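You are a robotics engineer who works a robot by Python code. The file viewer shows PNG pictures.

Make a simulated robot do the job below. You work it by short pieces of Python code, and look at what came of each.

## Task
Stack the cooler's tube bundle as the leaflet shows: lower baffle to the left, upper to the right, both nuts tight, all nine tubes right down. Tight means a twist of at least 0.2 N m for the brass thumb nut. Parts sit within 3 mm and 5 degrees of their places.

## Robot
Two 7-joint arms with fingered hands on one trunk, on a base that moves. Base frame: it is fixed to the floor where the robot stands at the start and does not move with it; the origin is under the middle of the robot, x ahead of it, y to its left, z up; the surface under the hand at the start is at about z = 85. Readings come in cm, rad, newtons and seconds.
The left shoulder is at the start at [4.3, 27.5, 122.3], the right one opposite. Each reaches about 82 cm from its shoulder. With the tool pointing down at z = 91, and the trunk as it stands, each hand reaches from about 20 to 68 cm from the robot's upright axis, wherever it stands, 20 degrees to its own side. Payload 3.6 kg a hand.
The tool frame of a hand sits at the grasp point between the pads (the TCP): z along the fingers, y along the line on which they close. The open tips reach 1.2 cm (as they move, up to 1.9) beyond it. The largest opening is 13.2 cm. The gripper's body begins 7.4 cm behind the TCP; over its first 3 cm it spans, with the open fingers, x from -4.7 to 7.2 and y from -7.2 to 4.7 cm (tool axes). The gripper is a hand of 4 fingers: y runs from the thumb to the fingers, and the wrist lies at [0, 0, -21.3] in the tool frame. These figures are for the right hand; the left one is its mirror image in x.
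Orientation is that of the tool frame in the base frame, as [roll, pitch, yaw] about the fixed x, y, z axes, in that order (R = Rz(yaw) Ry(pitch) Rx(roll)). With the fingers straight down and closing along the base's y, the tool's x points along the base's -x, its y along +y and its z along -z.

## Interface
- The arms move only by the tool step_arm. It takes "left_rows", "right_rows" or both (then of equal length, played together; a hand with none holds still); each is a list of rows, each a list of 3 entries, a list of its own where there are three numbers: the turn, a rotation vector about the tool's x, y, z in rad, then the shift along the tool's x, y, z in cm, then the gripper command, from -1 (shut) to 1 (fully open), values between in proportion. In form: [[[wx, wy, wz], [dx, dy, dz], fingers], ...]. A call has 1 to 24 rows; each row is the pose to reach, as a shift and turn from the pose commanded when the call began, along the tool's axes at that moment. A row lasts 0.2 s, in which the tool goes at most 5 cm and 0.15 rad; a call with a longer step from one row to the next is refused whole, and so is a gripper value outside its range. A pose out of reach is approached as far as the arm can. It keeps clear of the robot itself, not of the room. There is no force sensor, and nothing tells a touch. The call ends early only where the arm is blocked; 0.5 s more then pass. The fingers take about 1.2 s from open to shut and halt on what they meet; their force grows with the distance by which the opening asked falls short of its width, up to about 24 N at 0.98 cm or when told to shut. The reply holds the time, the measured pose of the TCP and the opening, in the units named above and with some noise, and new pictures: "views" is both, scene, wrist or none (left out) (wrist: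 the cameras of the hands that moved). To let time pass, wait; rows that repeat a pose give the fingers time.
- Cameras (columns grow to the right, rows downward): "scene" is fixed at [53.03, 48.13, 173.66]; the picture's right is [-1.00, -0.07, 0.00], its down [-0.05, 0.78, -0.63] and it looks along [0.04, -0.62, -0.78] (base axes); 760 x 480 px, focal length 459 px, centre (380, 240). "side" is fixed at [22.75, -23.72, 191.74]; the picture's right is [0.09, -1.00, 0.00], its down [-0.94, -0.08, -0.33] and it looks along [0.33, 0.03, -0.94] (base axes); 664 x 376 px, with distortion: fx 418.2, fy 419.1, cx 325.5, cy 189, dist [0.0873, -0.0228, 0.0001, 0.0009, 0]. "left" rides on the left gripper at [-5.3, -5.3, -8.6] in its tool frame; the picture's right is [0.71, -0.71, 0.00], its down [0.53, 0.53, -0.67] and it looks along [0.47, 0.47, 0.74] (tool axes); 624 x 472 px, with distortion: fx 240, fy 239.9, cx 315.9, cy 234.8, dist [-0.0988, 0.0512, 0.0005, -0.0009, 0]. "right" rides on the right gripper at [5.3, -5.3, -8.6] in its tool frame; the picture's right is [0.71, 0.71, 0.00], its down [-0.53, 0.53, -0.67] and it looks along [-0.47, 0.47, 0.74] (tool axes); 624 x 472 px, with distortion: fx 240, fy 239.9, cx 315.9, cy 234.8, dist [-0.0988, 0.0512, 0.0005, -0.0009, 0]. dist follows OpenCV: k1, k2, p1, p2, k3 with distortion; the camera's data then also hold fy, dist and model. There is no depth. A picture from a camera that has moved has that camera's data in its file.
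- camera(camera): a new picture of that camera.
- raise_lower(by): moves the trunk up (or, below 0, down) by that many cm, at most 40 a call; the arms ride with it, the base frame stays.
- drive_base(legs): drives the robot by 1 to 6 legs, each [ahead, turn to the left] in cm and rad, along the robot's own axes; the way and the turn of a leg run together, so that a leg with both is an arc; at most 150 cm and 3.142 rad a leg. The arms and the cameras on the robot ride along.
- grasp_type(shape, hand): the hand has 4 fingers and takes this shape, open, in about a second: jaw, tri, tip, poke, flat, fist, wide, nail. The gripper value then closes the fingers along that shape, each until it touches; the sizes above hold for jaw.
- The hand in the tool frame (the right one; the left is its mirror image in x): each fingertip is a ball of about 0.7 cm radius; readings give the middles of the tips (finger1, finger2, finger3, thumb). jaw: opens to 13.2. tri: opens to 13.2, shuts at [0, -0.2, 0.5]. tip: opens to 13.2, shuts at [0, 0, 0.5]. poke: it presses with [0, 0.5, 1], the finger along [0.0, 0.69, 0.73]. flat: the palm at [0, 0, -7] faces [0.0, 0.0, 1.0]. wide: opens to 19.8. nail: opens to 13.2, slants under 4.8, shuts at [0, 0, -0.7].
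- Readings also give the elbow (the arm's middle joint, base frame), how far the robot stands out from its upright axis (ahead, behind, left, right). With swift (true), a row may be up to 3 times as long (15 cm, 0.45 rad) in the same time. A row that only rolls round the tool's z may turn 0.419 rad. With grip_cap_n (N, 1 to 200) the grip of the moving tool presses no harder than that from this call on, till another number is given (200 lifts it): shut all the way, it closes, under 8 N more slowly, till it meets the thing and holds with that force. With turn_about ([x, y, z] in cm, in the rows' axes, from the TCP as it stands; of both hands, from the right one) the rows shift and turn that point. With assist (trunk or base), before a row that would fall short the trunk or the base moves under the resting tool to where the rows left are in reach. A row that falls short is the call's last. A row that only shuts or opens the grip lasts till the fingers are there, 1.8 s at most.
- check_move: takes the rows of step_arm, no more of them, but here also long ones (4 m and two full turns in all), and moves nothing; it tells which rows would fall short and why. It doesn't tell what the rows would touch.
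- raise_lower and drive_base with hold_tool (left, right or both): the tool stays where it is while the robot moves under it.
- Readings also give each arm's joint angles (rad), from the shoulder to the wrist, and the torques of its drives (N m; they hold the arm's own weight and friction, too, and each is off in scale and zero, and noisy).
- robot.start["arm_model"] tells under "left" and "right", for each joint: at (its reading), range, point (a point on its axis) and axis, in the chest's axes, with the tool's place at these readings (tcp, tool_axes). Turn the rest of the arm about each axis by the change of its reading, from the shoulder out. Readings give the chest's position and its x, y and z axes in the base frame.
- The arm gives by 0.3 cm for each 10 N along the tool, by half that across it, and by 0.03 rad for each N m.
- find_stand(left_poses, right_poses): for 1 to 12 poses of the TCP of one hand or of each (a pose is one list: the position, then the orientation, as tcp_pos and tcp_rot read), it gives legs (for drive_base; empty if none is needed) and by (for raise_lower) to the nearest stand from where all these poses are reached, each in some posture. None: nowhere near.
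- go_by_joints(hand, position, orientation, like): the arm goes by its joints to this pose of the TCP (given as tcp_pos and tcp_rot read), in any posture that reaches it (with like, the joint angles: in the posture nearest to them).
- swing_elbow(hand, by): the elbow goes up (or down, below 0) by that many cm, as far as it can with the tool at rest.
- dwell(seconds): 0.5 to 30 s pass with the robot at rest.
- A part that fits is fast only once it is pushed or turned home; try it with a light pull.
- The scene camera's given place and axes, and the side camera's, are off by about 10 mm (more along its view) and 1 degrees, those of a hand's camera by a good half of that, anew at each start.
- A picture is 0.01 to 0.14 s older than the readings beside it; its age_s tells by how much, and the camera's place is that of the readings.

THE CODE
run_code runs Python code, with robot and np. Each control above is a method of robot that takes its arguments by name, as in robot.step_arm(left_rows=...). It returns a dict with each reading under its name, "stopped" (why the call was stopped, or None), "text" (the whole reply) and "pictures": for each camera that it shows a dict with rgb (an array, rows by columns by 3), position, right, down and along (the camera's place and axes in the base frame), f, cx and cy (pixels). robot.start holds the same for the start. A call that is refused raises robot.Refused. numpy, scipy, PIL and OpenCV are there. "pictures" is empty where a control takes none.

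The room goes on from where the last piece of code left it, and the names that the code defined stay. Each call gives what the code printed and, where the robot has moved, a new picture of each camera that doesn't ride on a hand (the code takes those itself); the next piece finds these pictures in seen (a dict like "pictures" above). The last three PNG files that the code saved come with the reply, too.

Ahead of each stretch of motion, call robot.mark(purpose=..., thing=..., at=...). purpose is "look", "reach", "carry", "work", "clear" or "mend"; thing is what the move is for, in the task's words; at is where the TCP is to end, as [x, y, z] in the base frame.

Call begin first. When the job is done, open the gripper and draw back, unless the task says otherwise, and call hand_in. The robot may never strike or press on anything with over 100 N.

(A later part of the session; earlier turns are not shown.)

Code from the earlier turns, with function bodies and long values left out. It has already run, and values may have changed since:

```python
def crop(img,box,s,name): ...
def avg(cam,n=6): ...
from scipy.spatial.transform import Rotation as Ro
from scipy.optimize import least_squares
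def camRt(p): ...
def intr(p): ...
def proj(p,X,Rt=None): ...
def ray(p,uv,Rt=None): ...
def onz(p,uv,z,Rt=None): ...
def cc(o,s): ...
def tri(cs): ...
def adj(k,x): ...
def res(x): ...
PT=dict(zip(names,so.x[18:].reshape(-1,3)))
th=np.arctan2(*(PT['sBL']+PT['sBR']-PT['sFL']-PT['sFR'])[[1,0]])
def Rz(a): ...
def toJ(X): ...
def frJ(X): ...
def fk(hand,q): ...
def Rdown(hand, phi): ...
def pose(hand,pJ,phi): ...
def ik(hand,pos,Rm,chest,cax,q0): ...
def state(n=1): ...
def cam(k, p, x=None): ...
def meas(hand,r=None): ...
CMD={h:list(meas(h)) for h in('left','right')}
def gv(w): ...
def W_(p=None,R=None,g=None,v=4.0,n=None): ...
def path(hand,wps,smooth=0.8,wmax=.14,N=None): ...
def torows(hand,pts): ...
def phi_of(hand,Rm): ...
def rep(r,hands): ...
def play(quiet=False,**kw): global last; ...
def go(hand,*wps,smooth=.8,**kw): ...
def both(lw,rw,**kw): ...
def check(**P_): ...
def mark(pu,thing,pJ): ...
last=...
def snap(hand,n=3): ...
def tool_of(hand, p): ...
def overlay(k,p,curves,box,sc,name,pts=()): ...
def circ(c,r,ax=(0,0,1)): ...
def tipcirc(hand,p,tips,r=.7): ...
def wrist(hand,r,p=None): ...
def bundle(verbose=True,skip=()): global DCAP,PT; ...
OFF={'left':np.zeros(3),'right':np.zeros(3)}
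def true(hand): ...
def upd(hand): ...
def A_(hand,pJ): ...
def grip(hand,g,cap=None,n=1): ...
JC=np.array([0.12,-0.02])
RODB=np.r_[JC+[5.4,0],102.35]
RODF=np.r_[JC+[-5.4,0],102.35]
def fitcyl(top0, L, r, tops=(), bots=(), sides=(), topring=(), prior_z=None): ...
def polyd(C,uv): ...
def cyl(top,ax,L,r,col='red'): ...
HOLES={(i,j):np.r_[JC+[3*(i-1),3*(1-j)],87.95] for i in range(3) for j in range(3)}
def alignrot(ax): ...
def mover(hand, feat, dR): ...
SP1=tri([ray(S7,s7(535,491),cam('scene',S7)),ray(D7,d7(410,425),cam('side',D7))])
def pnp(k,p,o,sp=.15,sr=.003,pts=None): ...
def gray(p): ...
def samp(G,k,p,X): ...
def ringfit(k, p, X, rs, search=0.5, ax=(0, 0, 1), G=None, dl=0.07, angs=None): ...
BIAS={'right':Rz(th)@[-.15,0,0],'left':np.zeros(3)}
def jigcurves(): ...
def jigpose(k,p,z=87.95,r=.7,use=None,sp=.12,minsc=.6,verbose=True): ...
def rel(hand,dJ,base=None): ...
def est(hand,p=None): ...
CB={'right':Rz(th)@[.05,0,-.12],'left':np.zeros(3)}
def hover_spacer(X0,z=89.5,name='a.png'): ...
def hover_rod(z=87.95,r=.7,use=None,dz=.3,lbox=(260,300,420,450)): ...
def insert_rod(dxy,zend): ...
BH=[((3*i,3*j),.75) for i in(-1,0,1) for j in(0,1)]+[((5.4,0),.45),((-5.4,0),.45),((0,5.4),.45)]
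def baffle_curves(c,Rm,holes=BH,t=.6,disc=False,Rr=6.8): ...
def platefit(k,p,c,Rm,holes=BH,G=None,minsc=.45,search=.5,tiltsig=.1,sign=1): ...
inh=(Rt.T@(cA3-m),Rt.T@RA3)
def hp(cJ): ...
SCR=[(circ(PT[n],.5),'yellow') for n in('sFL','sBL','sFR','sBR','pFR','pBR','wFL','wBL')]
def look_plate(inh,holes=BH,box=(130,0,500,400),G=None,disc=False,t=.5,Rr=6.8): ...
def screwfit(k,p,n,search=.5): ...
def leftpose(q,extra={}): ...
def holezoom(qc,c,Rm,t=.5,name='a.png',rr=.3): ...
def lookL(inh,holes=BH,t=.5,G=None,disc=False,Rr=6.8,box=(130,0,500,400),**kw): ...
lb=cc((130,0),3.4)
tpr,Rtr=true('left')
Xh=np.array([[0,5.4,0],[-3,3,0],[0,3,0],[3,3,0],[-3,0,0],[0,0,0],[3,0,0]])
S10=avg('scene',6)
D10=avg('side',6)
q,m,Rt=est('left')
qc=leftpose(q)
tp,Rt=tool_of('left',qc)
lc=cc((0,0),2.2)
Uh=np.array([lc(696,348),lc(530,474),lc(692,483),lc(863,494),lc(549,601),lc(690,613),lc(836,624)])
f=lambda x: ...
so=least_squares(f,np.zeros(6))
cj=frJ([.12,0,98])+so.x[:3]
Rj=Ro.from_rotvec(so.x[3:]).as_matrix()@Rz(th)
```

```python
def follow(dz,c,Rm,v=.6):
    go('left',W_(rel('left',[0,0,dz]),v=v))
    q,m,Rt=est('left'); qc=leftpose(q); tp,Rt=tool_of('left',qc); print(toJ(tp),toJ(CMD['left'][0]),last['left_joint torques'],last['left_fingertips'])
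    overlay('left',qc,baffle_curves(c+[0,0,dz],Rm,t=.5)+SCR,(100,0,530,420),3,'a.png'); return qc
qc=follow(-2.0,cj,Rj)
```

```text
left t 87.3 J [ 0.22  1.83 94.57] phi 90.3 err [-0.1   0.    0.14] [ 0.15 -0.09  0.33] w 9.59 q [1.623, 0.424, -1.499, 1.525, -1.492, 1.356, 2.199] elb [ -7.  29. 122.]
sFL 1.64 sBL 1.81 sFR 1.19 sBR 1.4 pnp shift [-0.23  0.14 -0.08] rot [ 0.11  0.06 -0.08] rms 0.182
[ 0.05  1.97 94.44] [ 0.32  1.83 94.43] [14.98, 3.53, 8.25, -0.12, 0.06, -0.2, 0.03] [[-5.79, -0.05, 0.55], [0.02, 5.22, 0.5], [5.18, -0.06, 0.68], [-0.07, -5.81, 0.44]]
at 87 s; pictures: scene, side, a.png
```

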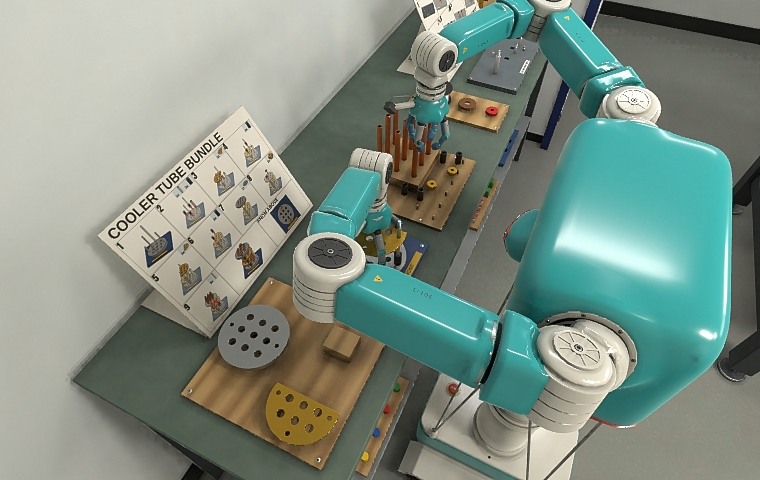

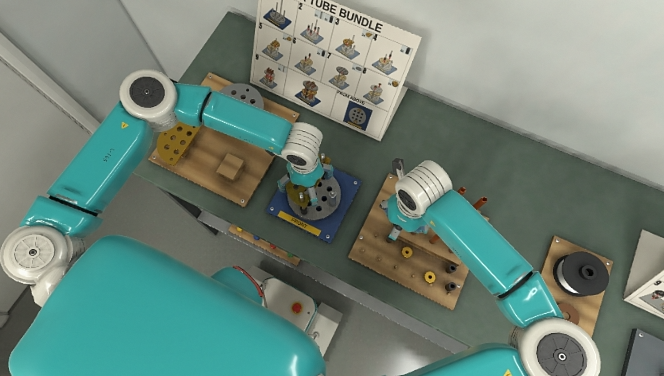

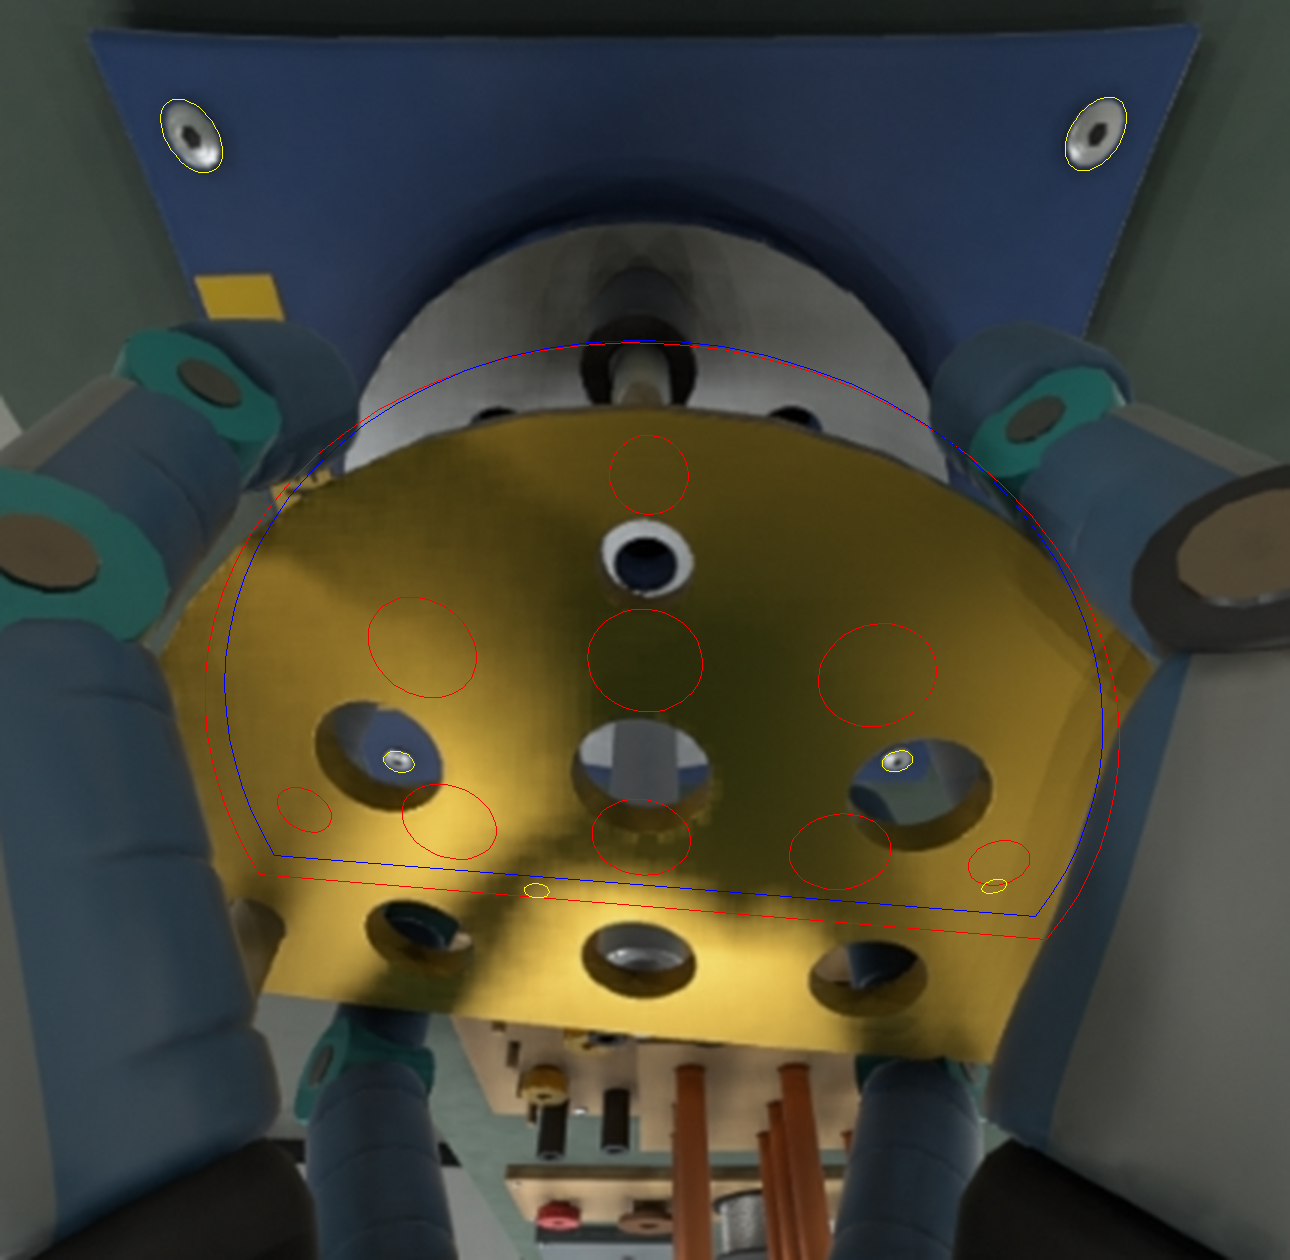

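```python
cj2,Rj2=platefit('left',qc,cj,Rj,holes=BH[:6]+BH[8:],tiltsig=1,minsc=.3)
LOFF=tp-CMD['left'][0]; tp_,Rt_=tool_of('left',qc); LOFF=tp_-CMD['left'][0]; print(LOFF@Rz(th)); OFF['left']=LOFF.copy()
Rh=Rj2@inh[1].T; ph=cj2-Rh@(inh[0]+[0,0,-.03])-LOFF
print(toJ(ph))
go('left',W_(rel('left',[0,0,.3]),None,gv(12.0),n=2),W_(ph,Rh,gv(11.8),v=1.0))
q,m,Rt=est('left'); qc=leftpose(q); tp,Rt=tool_of('left',qc); print(toJ(tp),toJ(CMD['left'][0]),last['left_fingertips'])
cj3,Rj3=platefit('left',qc,cj2,Rj2,holes=BH[:6]+BH[8:],tiltsig=1,minsc=.3); print('in hand',Rt.T@(cj3-tp),inh[0],np.degrees(Ro.from_matrix((Rt@inh[1]).T@Rj3).as_rotvec()))
overlay('left',qc,baffle_curves(cj3,Rj3,t=.5)+SCR,(100,0,530,420),3,'a.png')
```

```text
plate [ 0.07  0.05 97.96] rot [-12.66  -5.84   1.22] rms 1.37 [np.float64(0.57), np.float64(0.94), np.float64(0.97), np.float64(0.34), np.float64(0.78), np.float64(0.85), np.float64(0.35)]
[-0.27  0.14  0.01]
[ 0.3   1.79 97.61]
left t 89.6 J [ 0.1   1.73 97.87] phi 89.9 err [-0.19 -0.06  0.26] [ 0.26 -0.05  0.25] w 11.72 q [1.593, 0.599, -1.428, 1.761, -1.597, 1.183, 2.293] elb [ -8.  35. 123.]
sFL 0.13 sBL 0.14 sFR 0.22 sBR 1.07 pnp shift [-0.26  0.03 -0.23] rot [ 0.03  0.04 -0.03] rms 0.0875
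[-0.06  1.82 97.54] [ 0.3   1.79 97.61] [[-6.59, -0.03, 0.47], [0.06, 6.54, 0.63], [6.53, 0.0, 0.54], [0.0, -6.6, 0.63]]
plate [ 0.04 -0.03 97.8 ] rot [-10.32  -5.89   0.5 ] rms 0.12 [np.float64(0.74), np.float64(0.93), np.float64(0.95), np.float64(0.97), np.float64(0.81), np.float64(0.92), np.float64(0.88)]
in hand [1.38 1.25 0.16] [1.38 1.32 0.12] [ 2.05  0.21 -0.93]
at 90 s; pictures: scene, side, a.png
```

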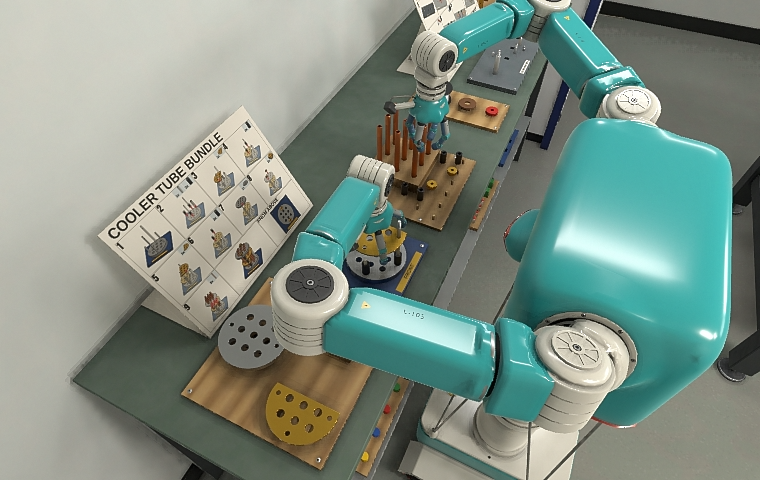

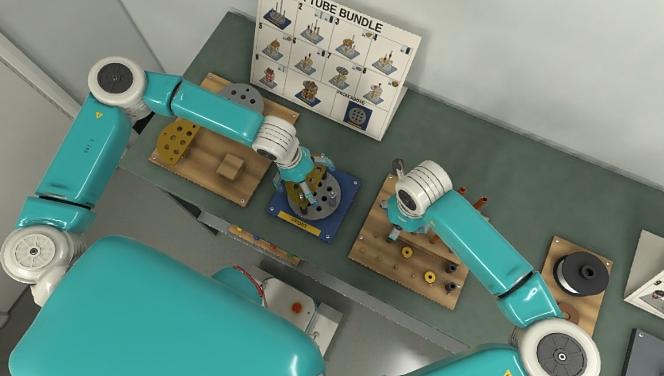

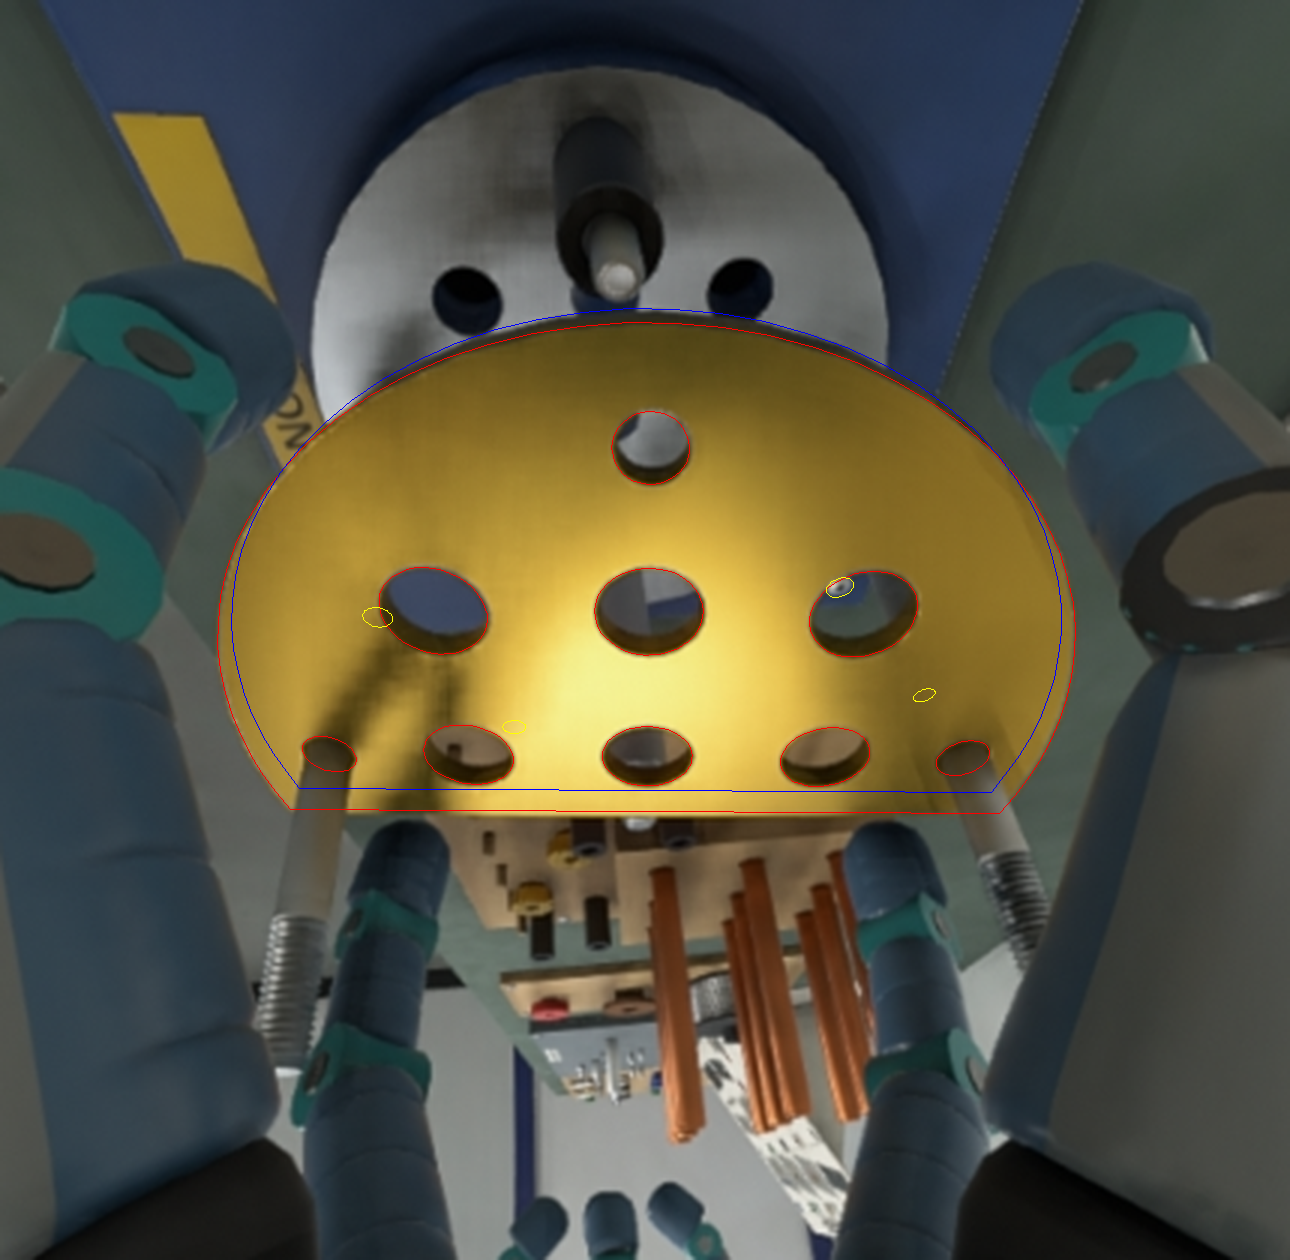

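```python
def rot_about(hand,dR,pivot,tp,shift=np.zeros(3)):
    # commanded pose after turning the held thing by dR about pivot (tp = the TCP in the pivot's frame of measure)
    return CMD[hand][0]+(pivot+dR@(tp-pivot)-tp)+shift, dR@CMD[hand][1]
dR=Rj3@(Rt@inh[1]).T
pn,Rn=rot_about('left',dR,cj3,tp,shift=Rt@np.r_[(Rt.T@(cj3-tp)-inh[0])[:2],0])
go('left',W_(pn,Rn,gv(11.2),n=1))
grip('left',gv(9.35))
q,m,Rt=est('left'); tp,Rt=tool_of('left',q)
cj4,Rj4=platefit('left',q,cj3,Rj3,holes=BH[:6]+BH[8:],tiltsig=1,minsc=.3); print('in hand',Rt.T@(cj4-tp),np.degrees(Ro.from_matrix((Rt@inh[1]).T@Rj4).as_rotvec()),last['left_joint torques'])
overlay('left',q,baffle_curves(cj4,Rj4,t=.5)+SCR,(100,0,530,420),3,'a.png')
```

```text
left t 90.8 J [ 0.26  1.91 97.83] phi 89.1 err [-0.11  0.06  0.16] [-0.12  0.    0.1 ] w 10.87 q [1.607, 0.583, -1.433, 1.737, -1.581, 1.211, 2.269] elb [ -8.  34. 123.]
left t 91.7 J [ 0.15  1.81 97.94] phi 89.0 err [-0.23 -0.04  0.27] [-0.12  0.   -0.02] w 9.96 q [1.609, 0.583, -1.431, 1.738, -1.58, 1.213, 2.269] elb [ -8.  34. 123.]
tips [[-5.76, -0.04, 0.5], [0.01, 5.19, 0.61], [5.16, -0.01, 0.6], [-0.02, -5.65, 0.48]]
plate [ 0.26 -0.14 97.56] rot [-11.24  -5.02  -0.1 ] rms 0.34 [np.float64(0.88), np.float64(0.75), np.float64(0.96), np.float64(0.97), np.float64(0.8), np.float64(0.94), np.float64(0.75)]
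in hand [1.33 1.33 0.69] [-0.62  0.84 -0.1 ] [13.62, 2.91, 7.15, -0.57, -0.17, -0.42, 0.08]
at 92 s; pictures: scene, side, a.png
```

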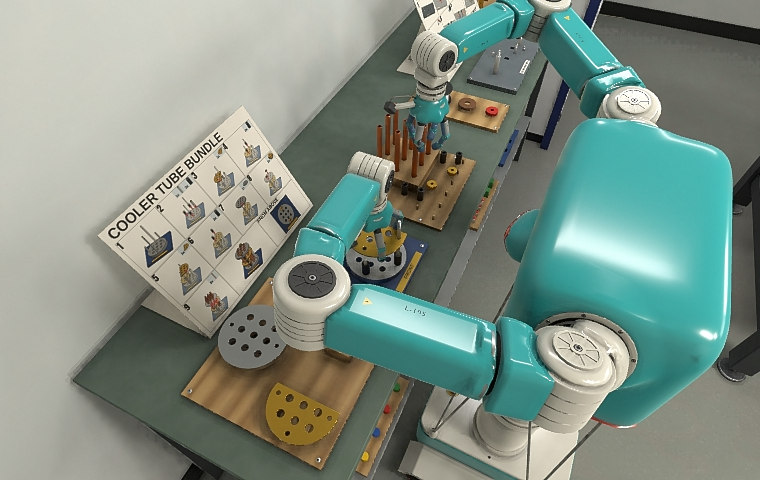

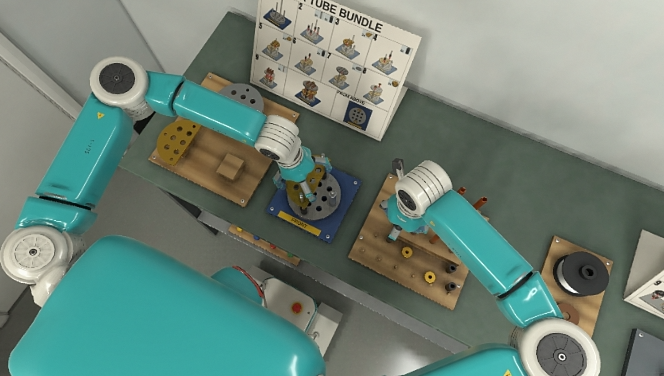

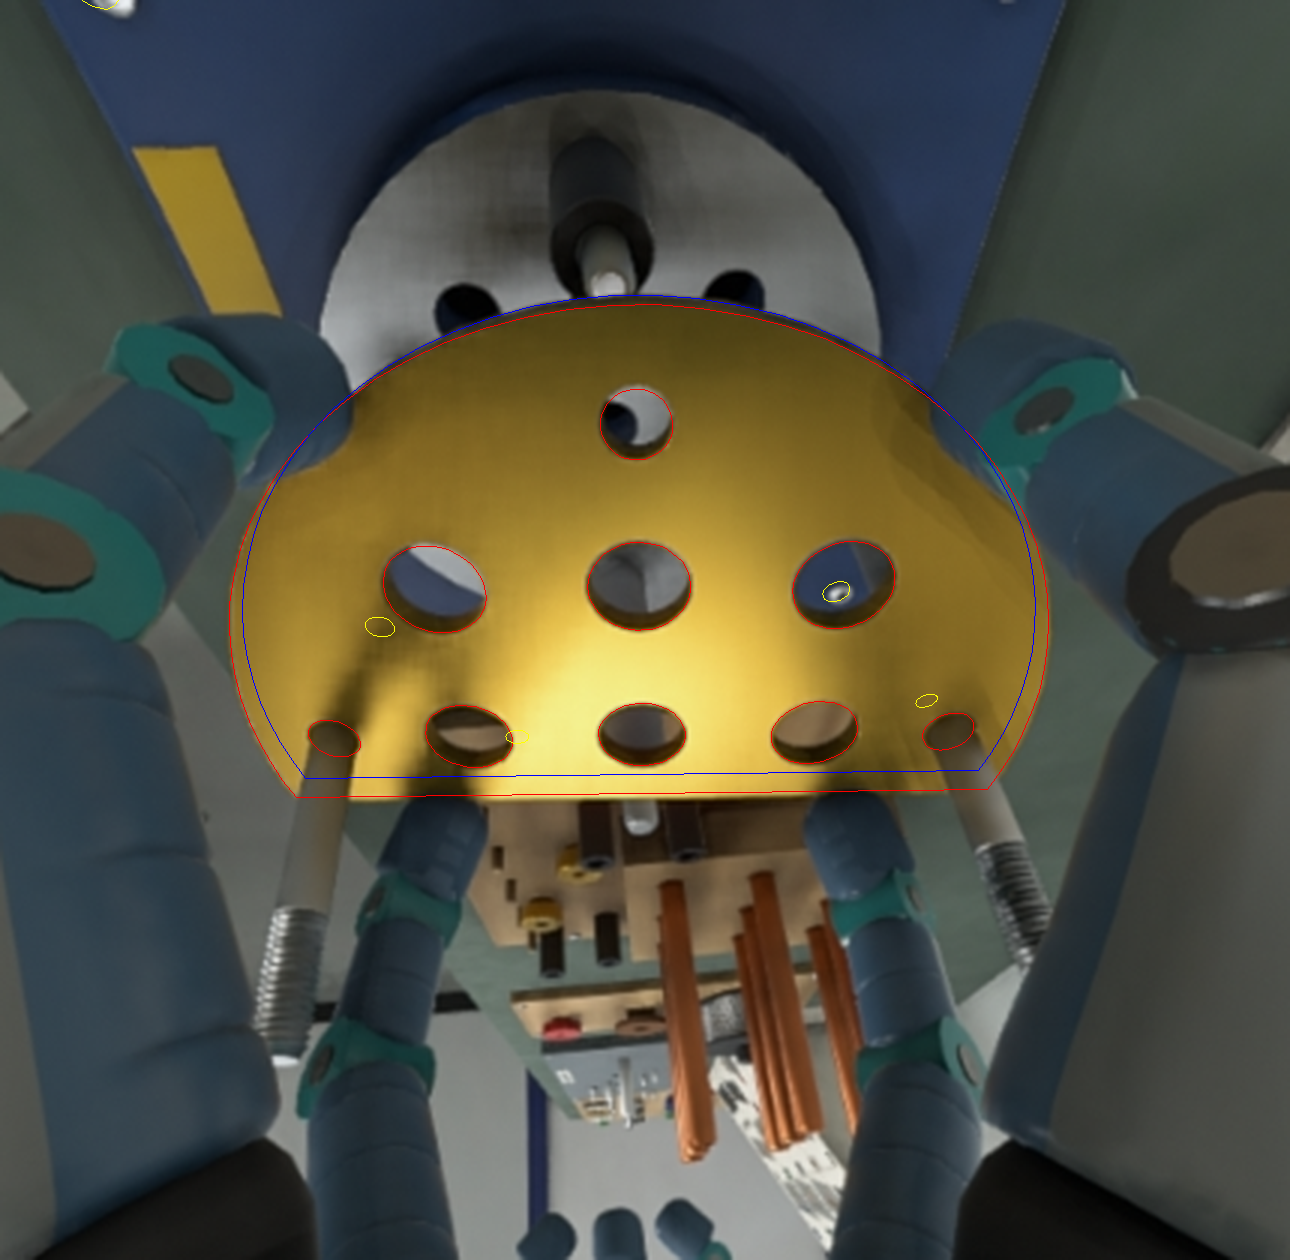

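```python
zt=CMD['left'][1][:,2]
go('left',W_(None,None,gv(11.4),n=1),W_(CMD['left'][0]+.7*zt+Rz(th)@[-.08,.05,0],None,gv(11.4),n=2),smooth=.3)
q,m,Rt=est('left'); tp,Rt=tool_of('left',q)
cj5,Rj5=platefit('left',q,cj4,Rj4,holes=BH[:6]+BH[8:],tiltsig=1,minsc=.3); print('in hand',Rt.T@(cj5-tp),np.degrees(Ro.from_matrix((Rt@inh[1]).T@Rj5).as_rotvec()),last['left_joint torques'])
if -.35<(Rt.T@(cj5-tp))[2]<.15:
    grip('left',gv(9.35))
    q,m,Rt=est('left'); tp,Rt=tool_of('left',q)
    cj5,Rj5=platefit('left',q,cj5,Rj5,holes=BH[:6]+BH[8:],tiltsig=1,minsc=.3); print('in hand',Rt.T@(cj5-tp),np.degrees(Ro.from_matrix((Rt@inh[1]).T@Rj5).as_rotvec()),last['left_joint torques'])
overlay('left',q,baffle_curves(cj5,Rj5,t=.5)+SCR,(100,0,530,420),3,'a.png')
```

```text
left t 93.8 J [ 0.24  1.81 97.14] phi 89.1 err [-0.12  0.03  0.16] [-0.12  0.    0.1 ] w 11.38 q [1.597, 0.574, -1.44, 1.733, -1.593, 1.203, 2.272] elb [ -8.  34. 123.]
plate [ 0.3  -0.03 97.56] rot [-9.41 -5.28  0.21] rms 0.44 [np.float64(0.7), np.float64(0.94), np.float64(0.96), np.float64(0.97), np.float64(0.77), np.float64(0.94), np.float64(0.79)]
in hand [ 1.34  1.32 -0.13] [1.2  0.51 0.03] [14.94, 2.97, 8.53, -0.56, -0.01, -0.2, -0.01]
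left t 94.9 J [ 0.21  1.79 97.1 ] phi 89.1 err [-0.15  0.02  0.12] [-0.12  0.    0.1 ] w 8.3 q [1.597, 0.574, -1.442, 1.735, -1.595, 1.203, 2.272] elb [ -8.  34. 123.]
tips [[-4.18, 0.03, 0.58], [-0.03, 4.26, 0.64], [4.11, -0.01, 0.61], [0.03, -4.77, 0.64]]
plate [ 0.17 -0.12 98.29] rot [-34.99 -12.74   8.99] rms 1.87 [np.float64(0.57), np.float64(0.23), np.float64(0.19), np.float64(0.27), np.float64(0.62), np.float64(0.32), np.float64(0.47)]
in hand [ 1.47  1.49 -0.86] [-22.9   -9.79   5.31] [13.58, 2.86, 8.52, 0.42, -0.13, -0.32, 0.06]
at 95 s; pictures: scene, side, a.png
```

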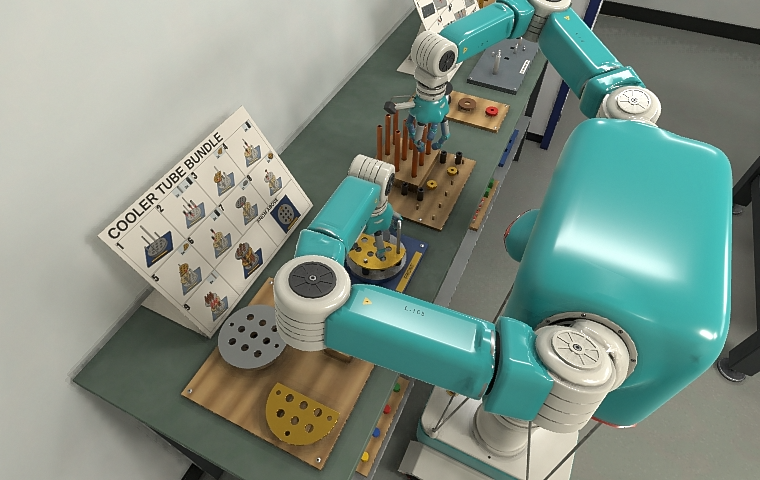

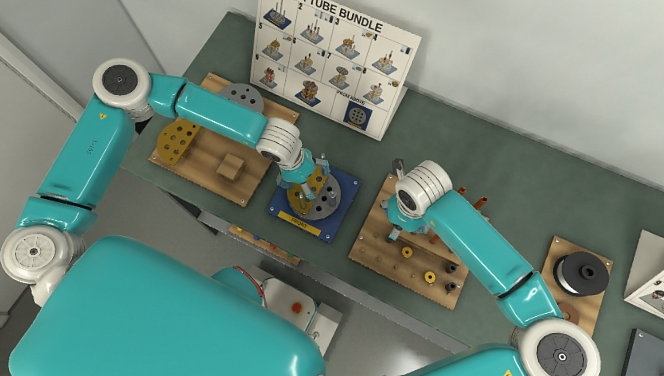

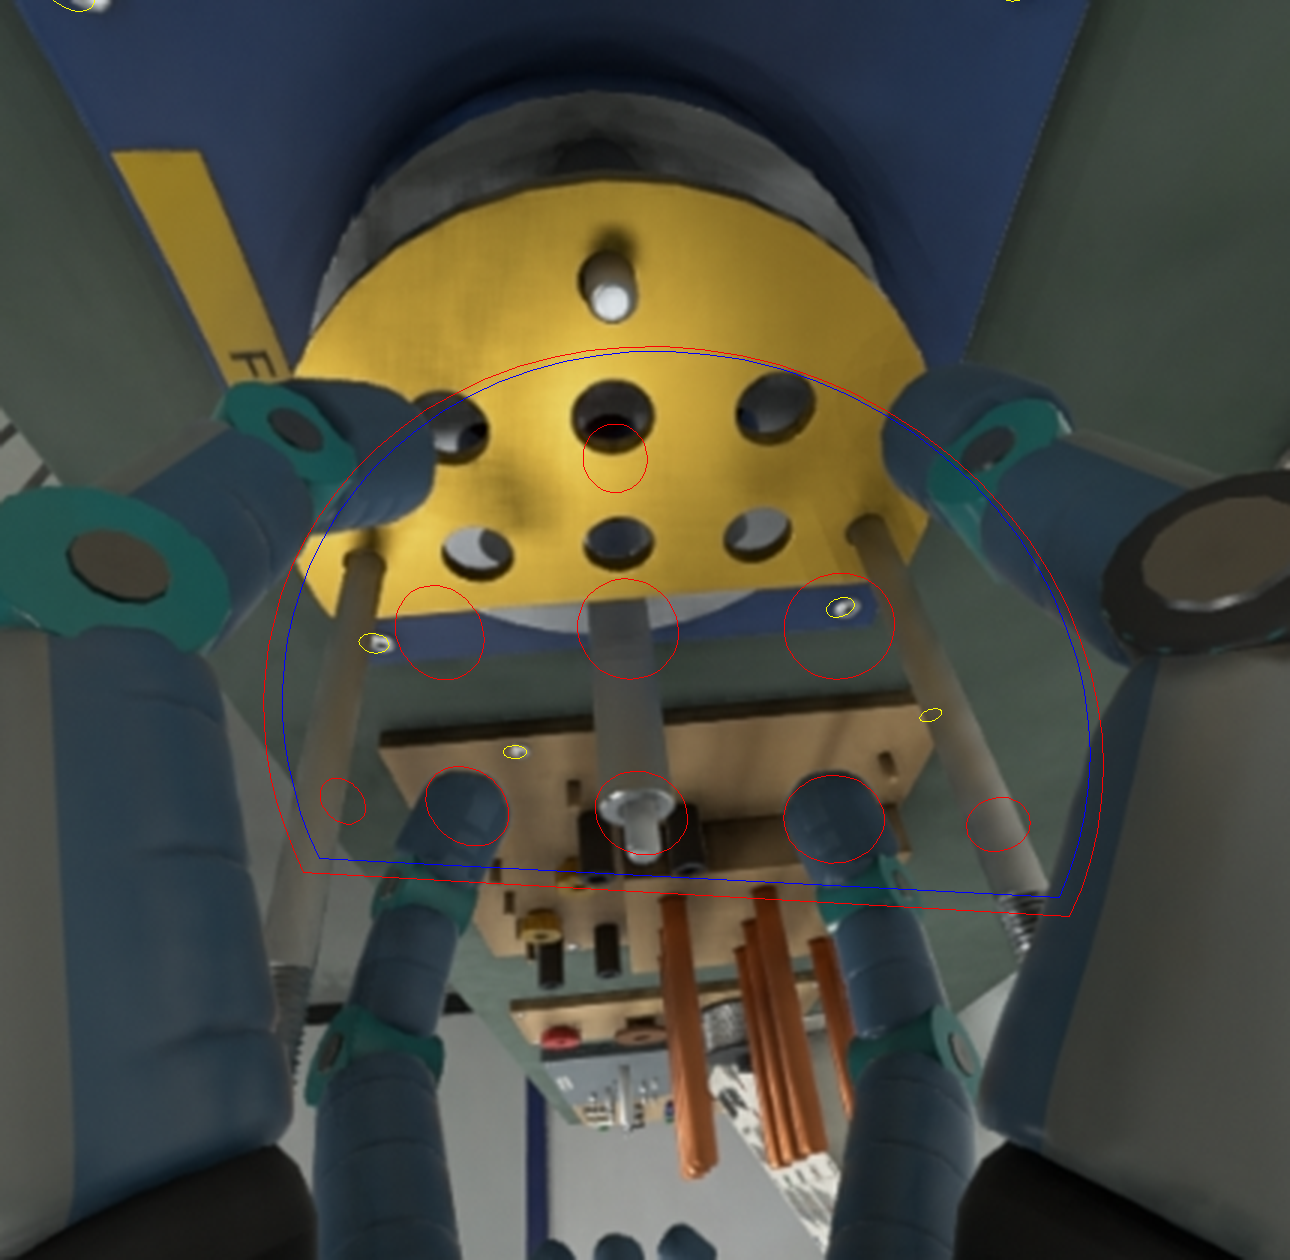

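```python
qc=leftpose(q)
cS,RS=platefit('left',qc,frJ([JC[0],JC[1],91.75]),Rz(th),holes=BH[:6],tiltsig=1,minsc=.5)
overlay('left',qc,baffle_curves(cS,RS,t=.5)+SCR,(170,0,450,260),4.5,'a.png')
```

```text
sFL 0.72 sBL 0.13 sFR 1.12 sBR 1.3 pnp shift [-0.3  -0.08 -0.14] rot [0.05 0.03 0.07] rms 0.2345
plate [ 0.02 -0.18 91.67] rot [-0.29  0.16 -0.  ] rms 0.15 [np.float64(0.92), np.float64(0.69), np.float64(0.97), np.float64(0.98), np.float64(0.89), np.float64(0.95)]
at 95 s; pictures: a.png
```

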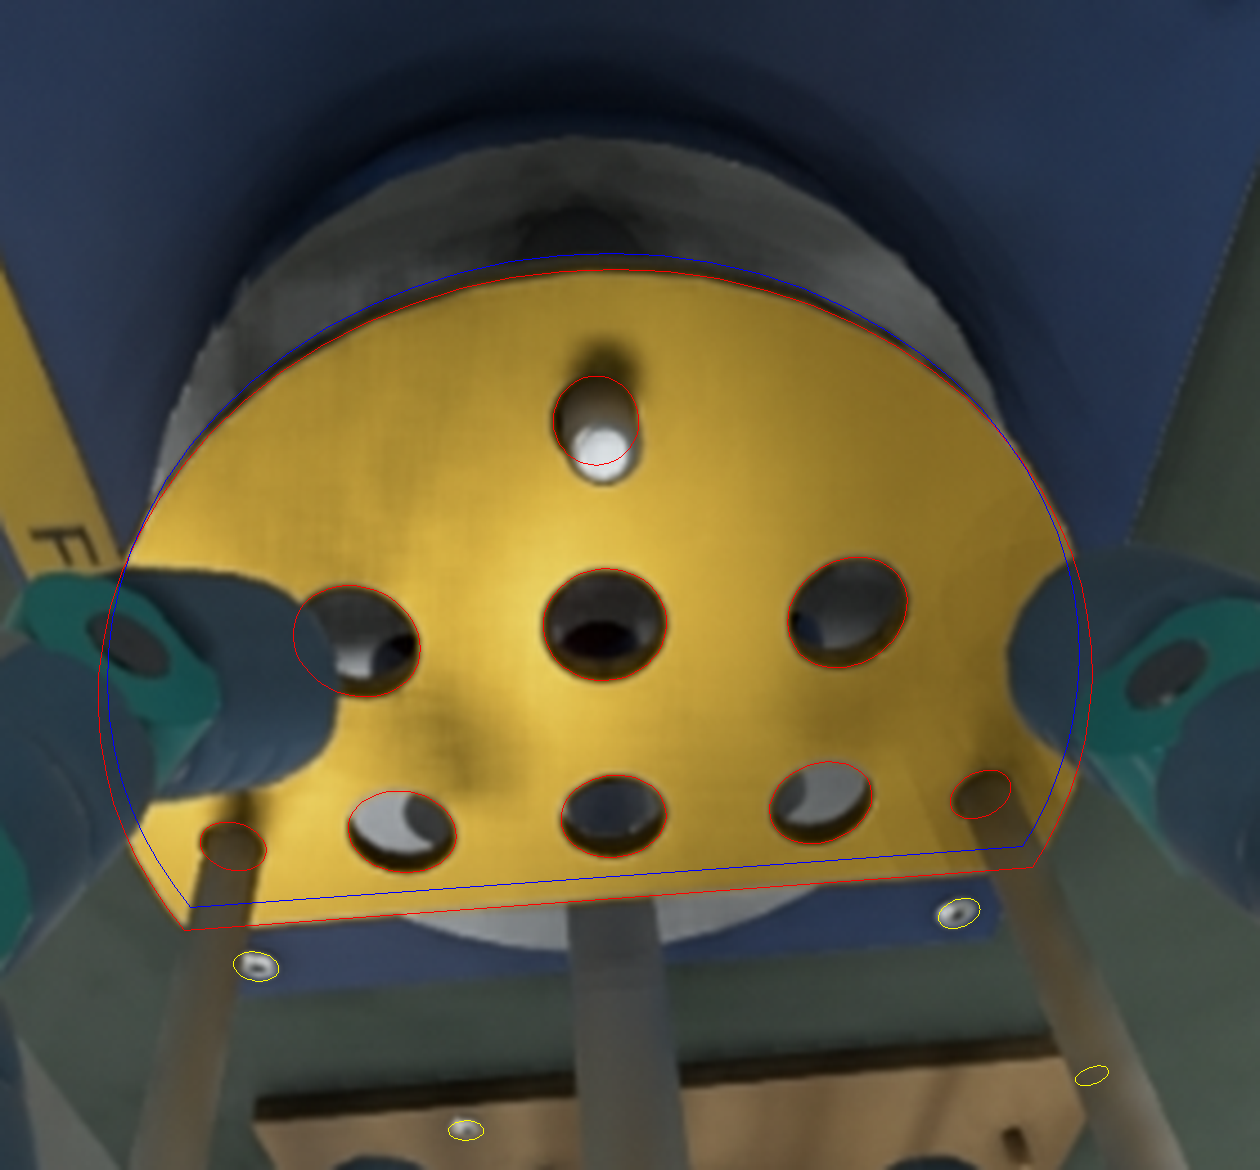

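```python
OFF['left']=Rz(th)@[-.25,.1,0]; BIAS['left']=OFF['left'].copy(); CB['left']=Rz(th)@[-.2,.08,-.08]
p3=toJ(PT['sp3'])
mark('reach','short spacer 4',[p3[0],p3[1],89.4])
play(**both([W_(rel('left',[0,.6,9.5]),None,gv(9),v=3),W_(A_('left',[-1,12,108]),Rdown('left',90),gv(12),v=4),W_(A_('left',[-3,28,108]),None,1.0,v=4)],
  [W_(A_('right',[p3[0],p3[1],96]),Rdown('right',37),gv(2.6),v=2),W_(A_('right',[p3[0],p3[1],91.6]),v=1.2)]))
X,m,s_=hover_spacer(PT['sp3'],z=89.45)
Lq=snap('left'); overlay('left',Lq,baffle_curves(frJ([*JC,91.72]),Rz(th),t=.5),(260,230,420,420),6,'b.png')
```

```text
left t 97.8 J [ -2.71  27.8  108.12] phi 89.8 err [ 0.04 -0.1   0.12] [-0.11  0.02 -0.16] w 13.12 q [1.621, 1.299, -1.318, 2.03, -1.281, 1.552, 1.862] elb [-19.  52. 129.]
right t 97.8 J [ -1.75 -22.75  91.73] phi 37.1 err [-0.19 -0.12  0.05] [0.05 0.11 0.08] w 2.74 q [1.316, 1.073, -1.417, 1.972, -1.646, 1.335, -0.267] elb [-15. -47. 120.]
spacer [ -1.62 -22.63  89.45] 0.97 hand [ -1.73 -22.68  91.63]
at 98 s; pictures: scene, side, a.png, b.png
```

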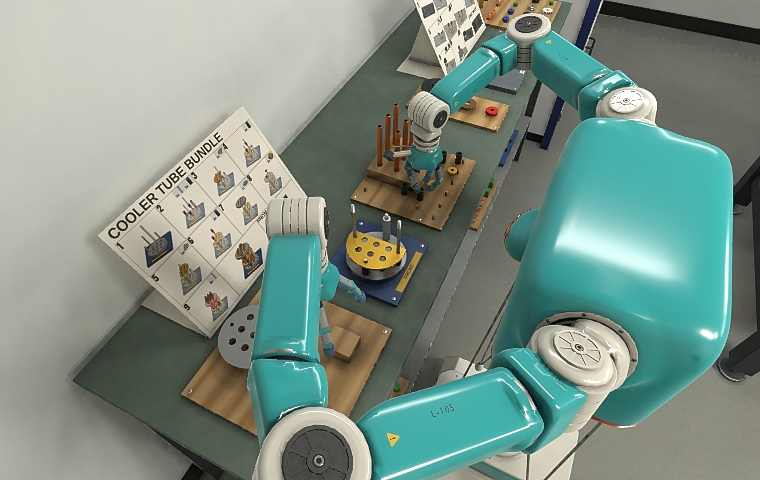

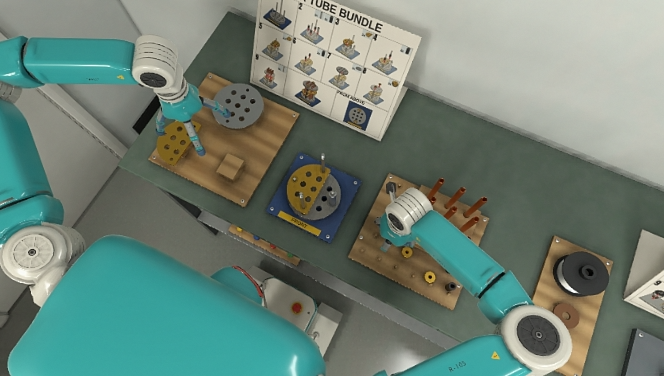

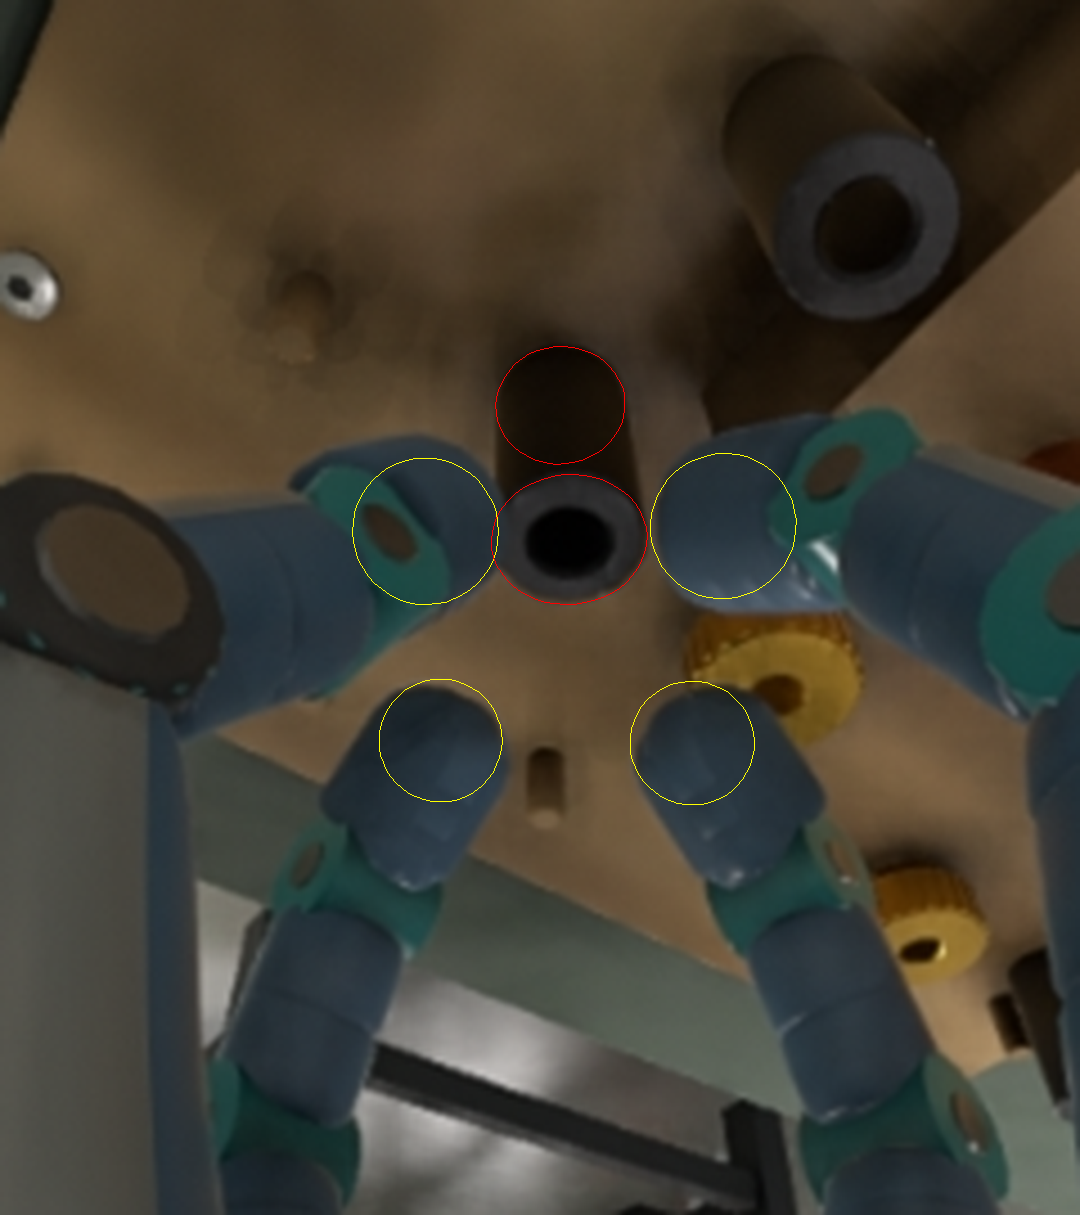

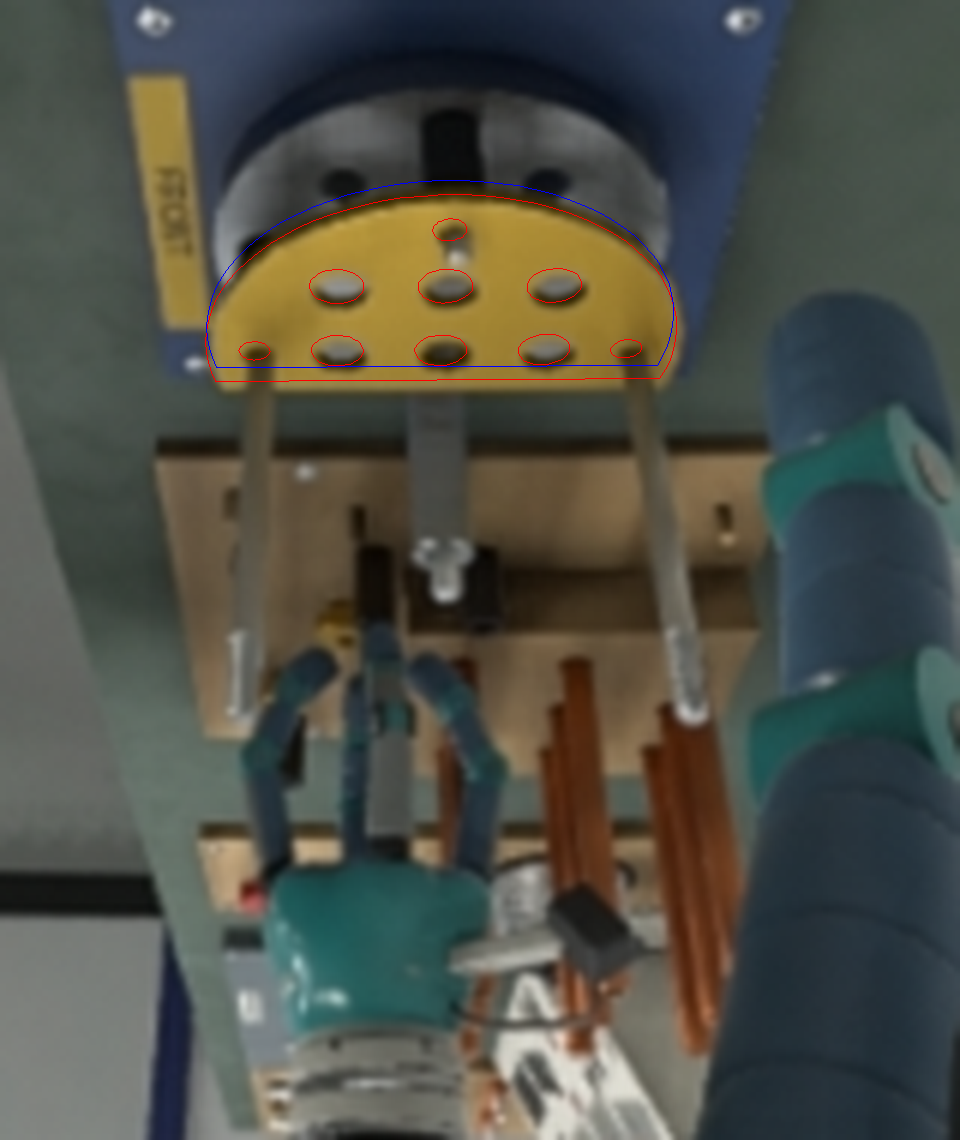

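```python
SP1=ringfit('right',est('right')[0],np.r_[SP1[:2],89.45],[(.5,1)],search=.5)[0]; print('sp1',toJ(SP1))
go('right',W_(rel('right',[.06,.04,-2.2]),v=1.1))
grip('right',gv(1.3))
mark('carry','short spacer 4',[RODB[0],RODB[1],96])
go('right',W_(rel('right',[0,0,4.5]),v=2),W_(A_('right',[-1,-19,101]),v=3.5),W_(A_('right',[0,-14,106]),v=4),W_(A_('right',[3.5,-5,108]),Rdown('right',0),v=4),W_(A_('right',[RODB[0],RODB[1],107.5]),v=3),W_(A_('right',[RODB[0],RODB[1],106.4]),v=1))
def rightpose(q,zb=None,holes=None):
    o={};pts={}
    for n in('sFL','sBL','sFR','sBR','wFL','wBL','pFR'):
        uv=proj(q,PT[n],cam('right',q))[0]
        if not(10<uv[0]<614 and 10<uv[1]<462): continue
        uv,s_=screwfit('right',q,n)
        if s_>1.0: o[n]=uv; pts[n]=PT[n]
    for ij,h in HOLES.items():
        for z,r,cols in zb:
            if ij[1] not in cols: continue
            X=frJ([h[0],h[1],z]); uv=proj(q,X,cam('right',q))[0]
            if not(10<uv[0]<614 and 10<uv[1]<462): continue
            Y,s_=ringfit('right',q,X,[(r,1)],search=.35,dl=.12)
            if s_>.72: o[(ij,z)]=proj(q,Y,cam('right',q))[0]; pts[(ij,z)]=X
    print(list(o)); return pnp('right',q,o,sp=.12,sr=.002,pts=pts)
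def hover_rod(zb,dz=.1,lbox=(260,300,420,450),L=3.3,lq=True):
    q,m,Rt=est('right'); print('hand',toJ(m),last['right_fingertips'])
    qc=rightpose(q,zb); tp,Rt=tool_of('right',qc)
    top,s_=ringfit('right',qc,tp+[0,0,dz],[(.5,1)]); print('top',toJ(top),round(s_,2),'tool',Rt.T@(top-tp),'rods',RODB,RODF)
    rods=[(circ(frJ(x),r),'cyan') for x in(RODB,RODF) for r in(.3,)]+[(circ(frJ(x)-[0,0,2],.4),'cyan') for x in(RODB,RODF)]
    overlay('right',qc,rods+SCR+cyl(top,[0,0,1],L,.9),(200,60,440,310),5,'a.png')
    if lq:
        Lq=leftpose(est('left')[0]); overlay('left',Lq,rods+cyl(top,[0,0,1],L,.9),lbox,8,'b.png')
    return qc,top
qc,top=hover_rod([(87.95,.7,(2,)),(91.72,.75,(0,))])
```

```text
sp1 [  2.91 -22.64  89.45]
right t 99.0 J [ -1.45 -22.53  89.53] phi 37.2 err [0.05 0.06 0.05] [0.05 0.11 0.2 ] w 2.74 q [1.281, 1.047, -1.435, 1.948, -1.691, 1.306, -0.265] elb [-15. -47. 119.]
right t 100.1 J [ -1.44 -22.55  89.54] phi 37.1 err [0.06 0.04 0.06] [0.05 0.11 0.08] w 1.78 q [1.281, 1.047, -1.435, 1.948, -1.691, 1.306, -0.265] elb [-15. -47. 119.]
tips [[1.21, -0.01, 0.4], [0.02, 1.13, 0.37], [-1.37, -0.01, 0.38], [-0.06, -1.32, 0.43]]
right t 104.0 J [  5.65   0.05 106.43] phi -0.2 err [ 0.05  0.07 -0.05] [ 0.11  0.14 -0.16] w 1.66 q [1.749, 0.421, -1.337, 1.253, -1.374, 1.581, 0.398] elb [ -8. -26. 127.]
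hand [  5.57  -0.03 106.4 ] [[1.21, -0.01, 0.4], [0.02, 1.13, 0.37], [-1.37, -0.01, 0.38], [-0.06, -1.32, 0.43]]
['sBL', 'sBR', 'wFL', ((1, 0), 91.72), ((1, 2), 87.95), ((2, 0), 91.72), ((2, 2), 87.95)]
pnp shift [ 0.    0.06 -0.06] rot [-0.01  0.04 -0.07] rms 0.34299999999999997
top [  5.55   0.08 106.44] 1.0 tool [-0.03 -0.01 -0.1 ] rods [  5.52  -0.02 102.35] [ -5.28  -0.02 102.35]
sFL 0.75 sBL 0.81 sFR 0.24 sBR 0.12 pnp shift [-0.06 -0.02 -0.02] rot [-0.    0.   -0.03] rms 0.10149999999999999
at 104 s; pictures: scene, side, a.png, b.png
```

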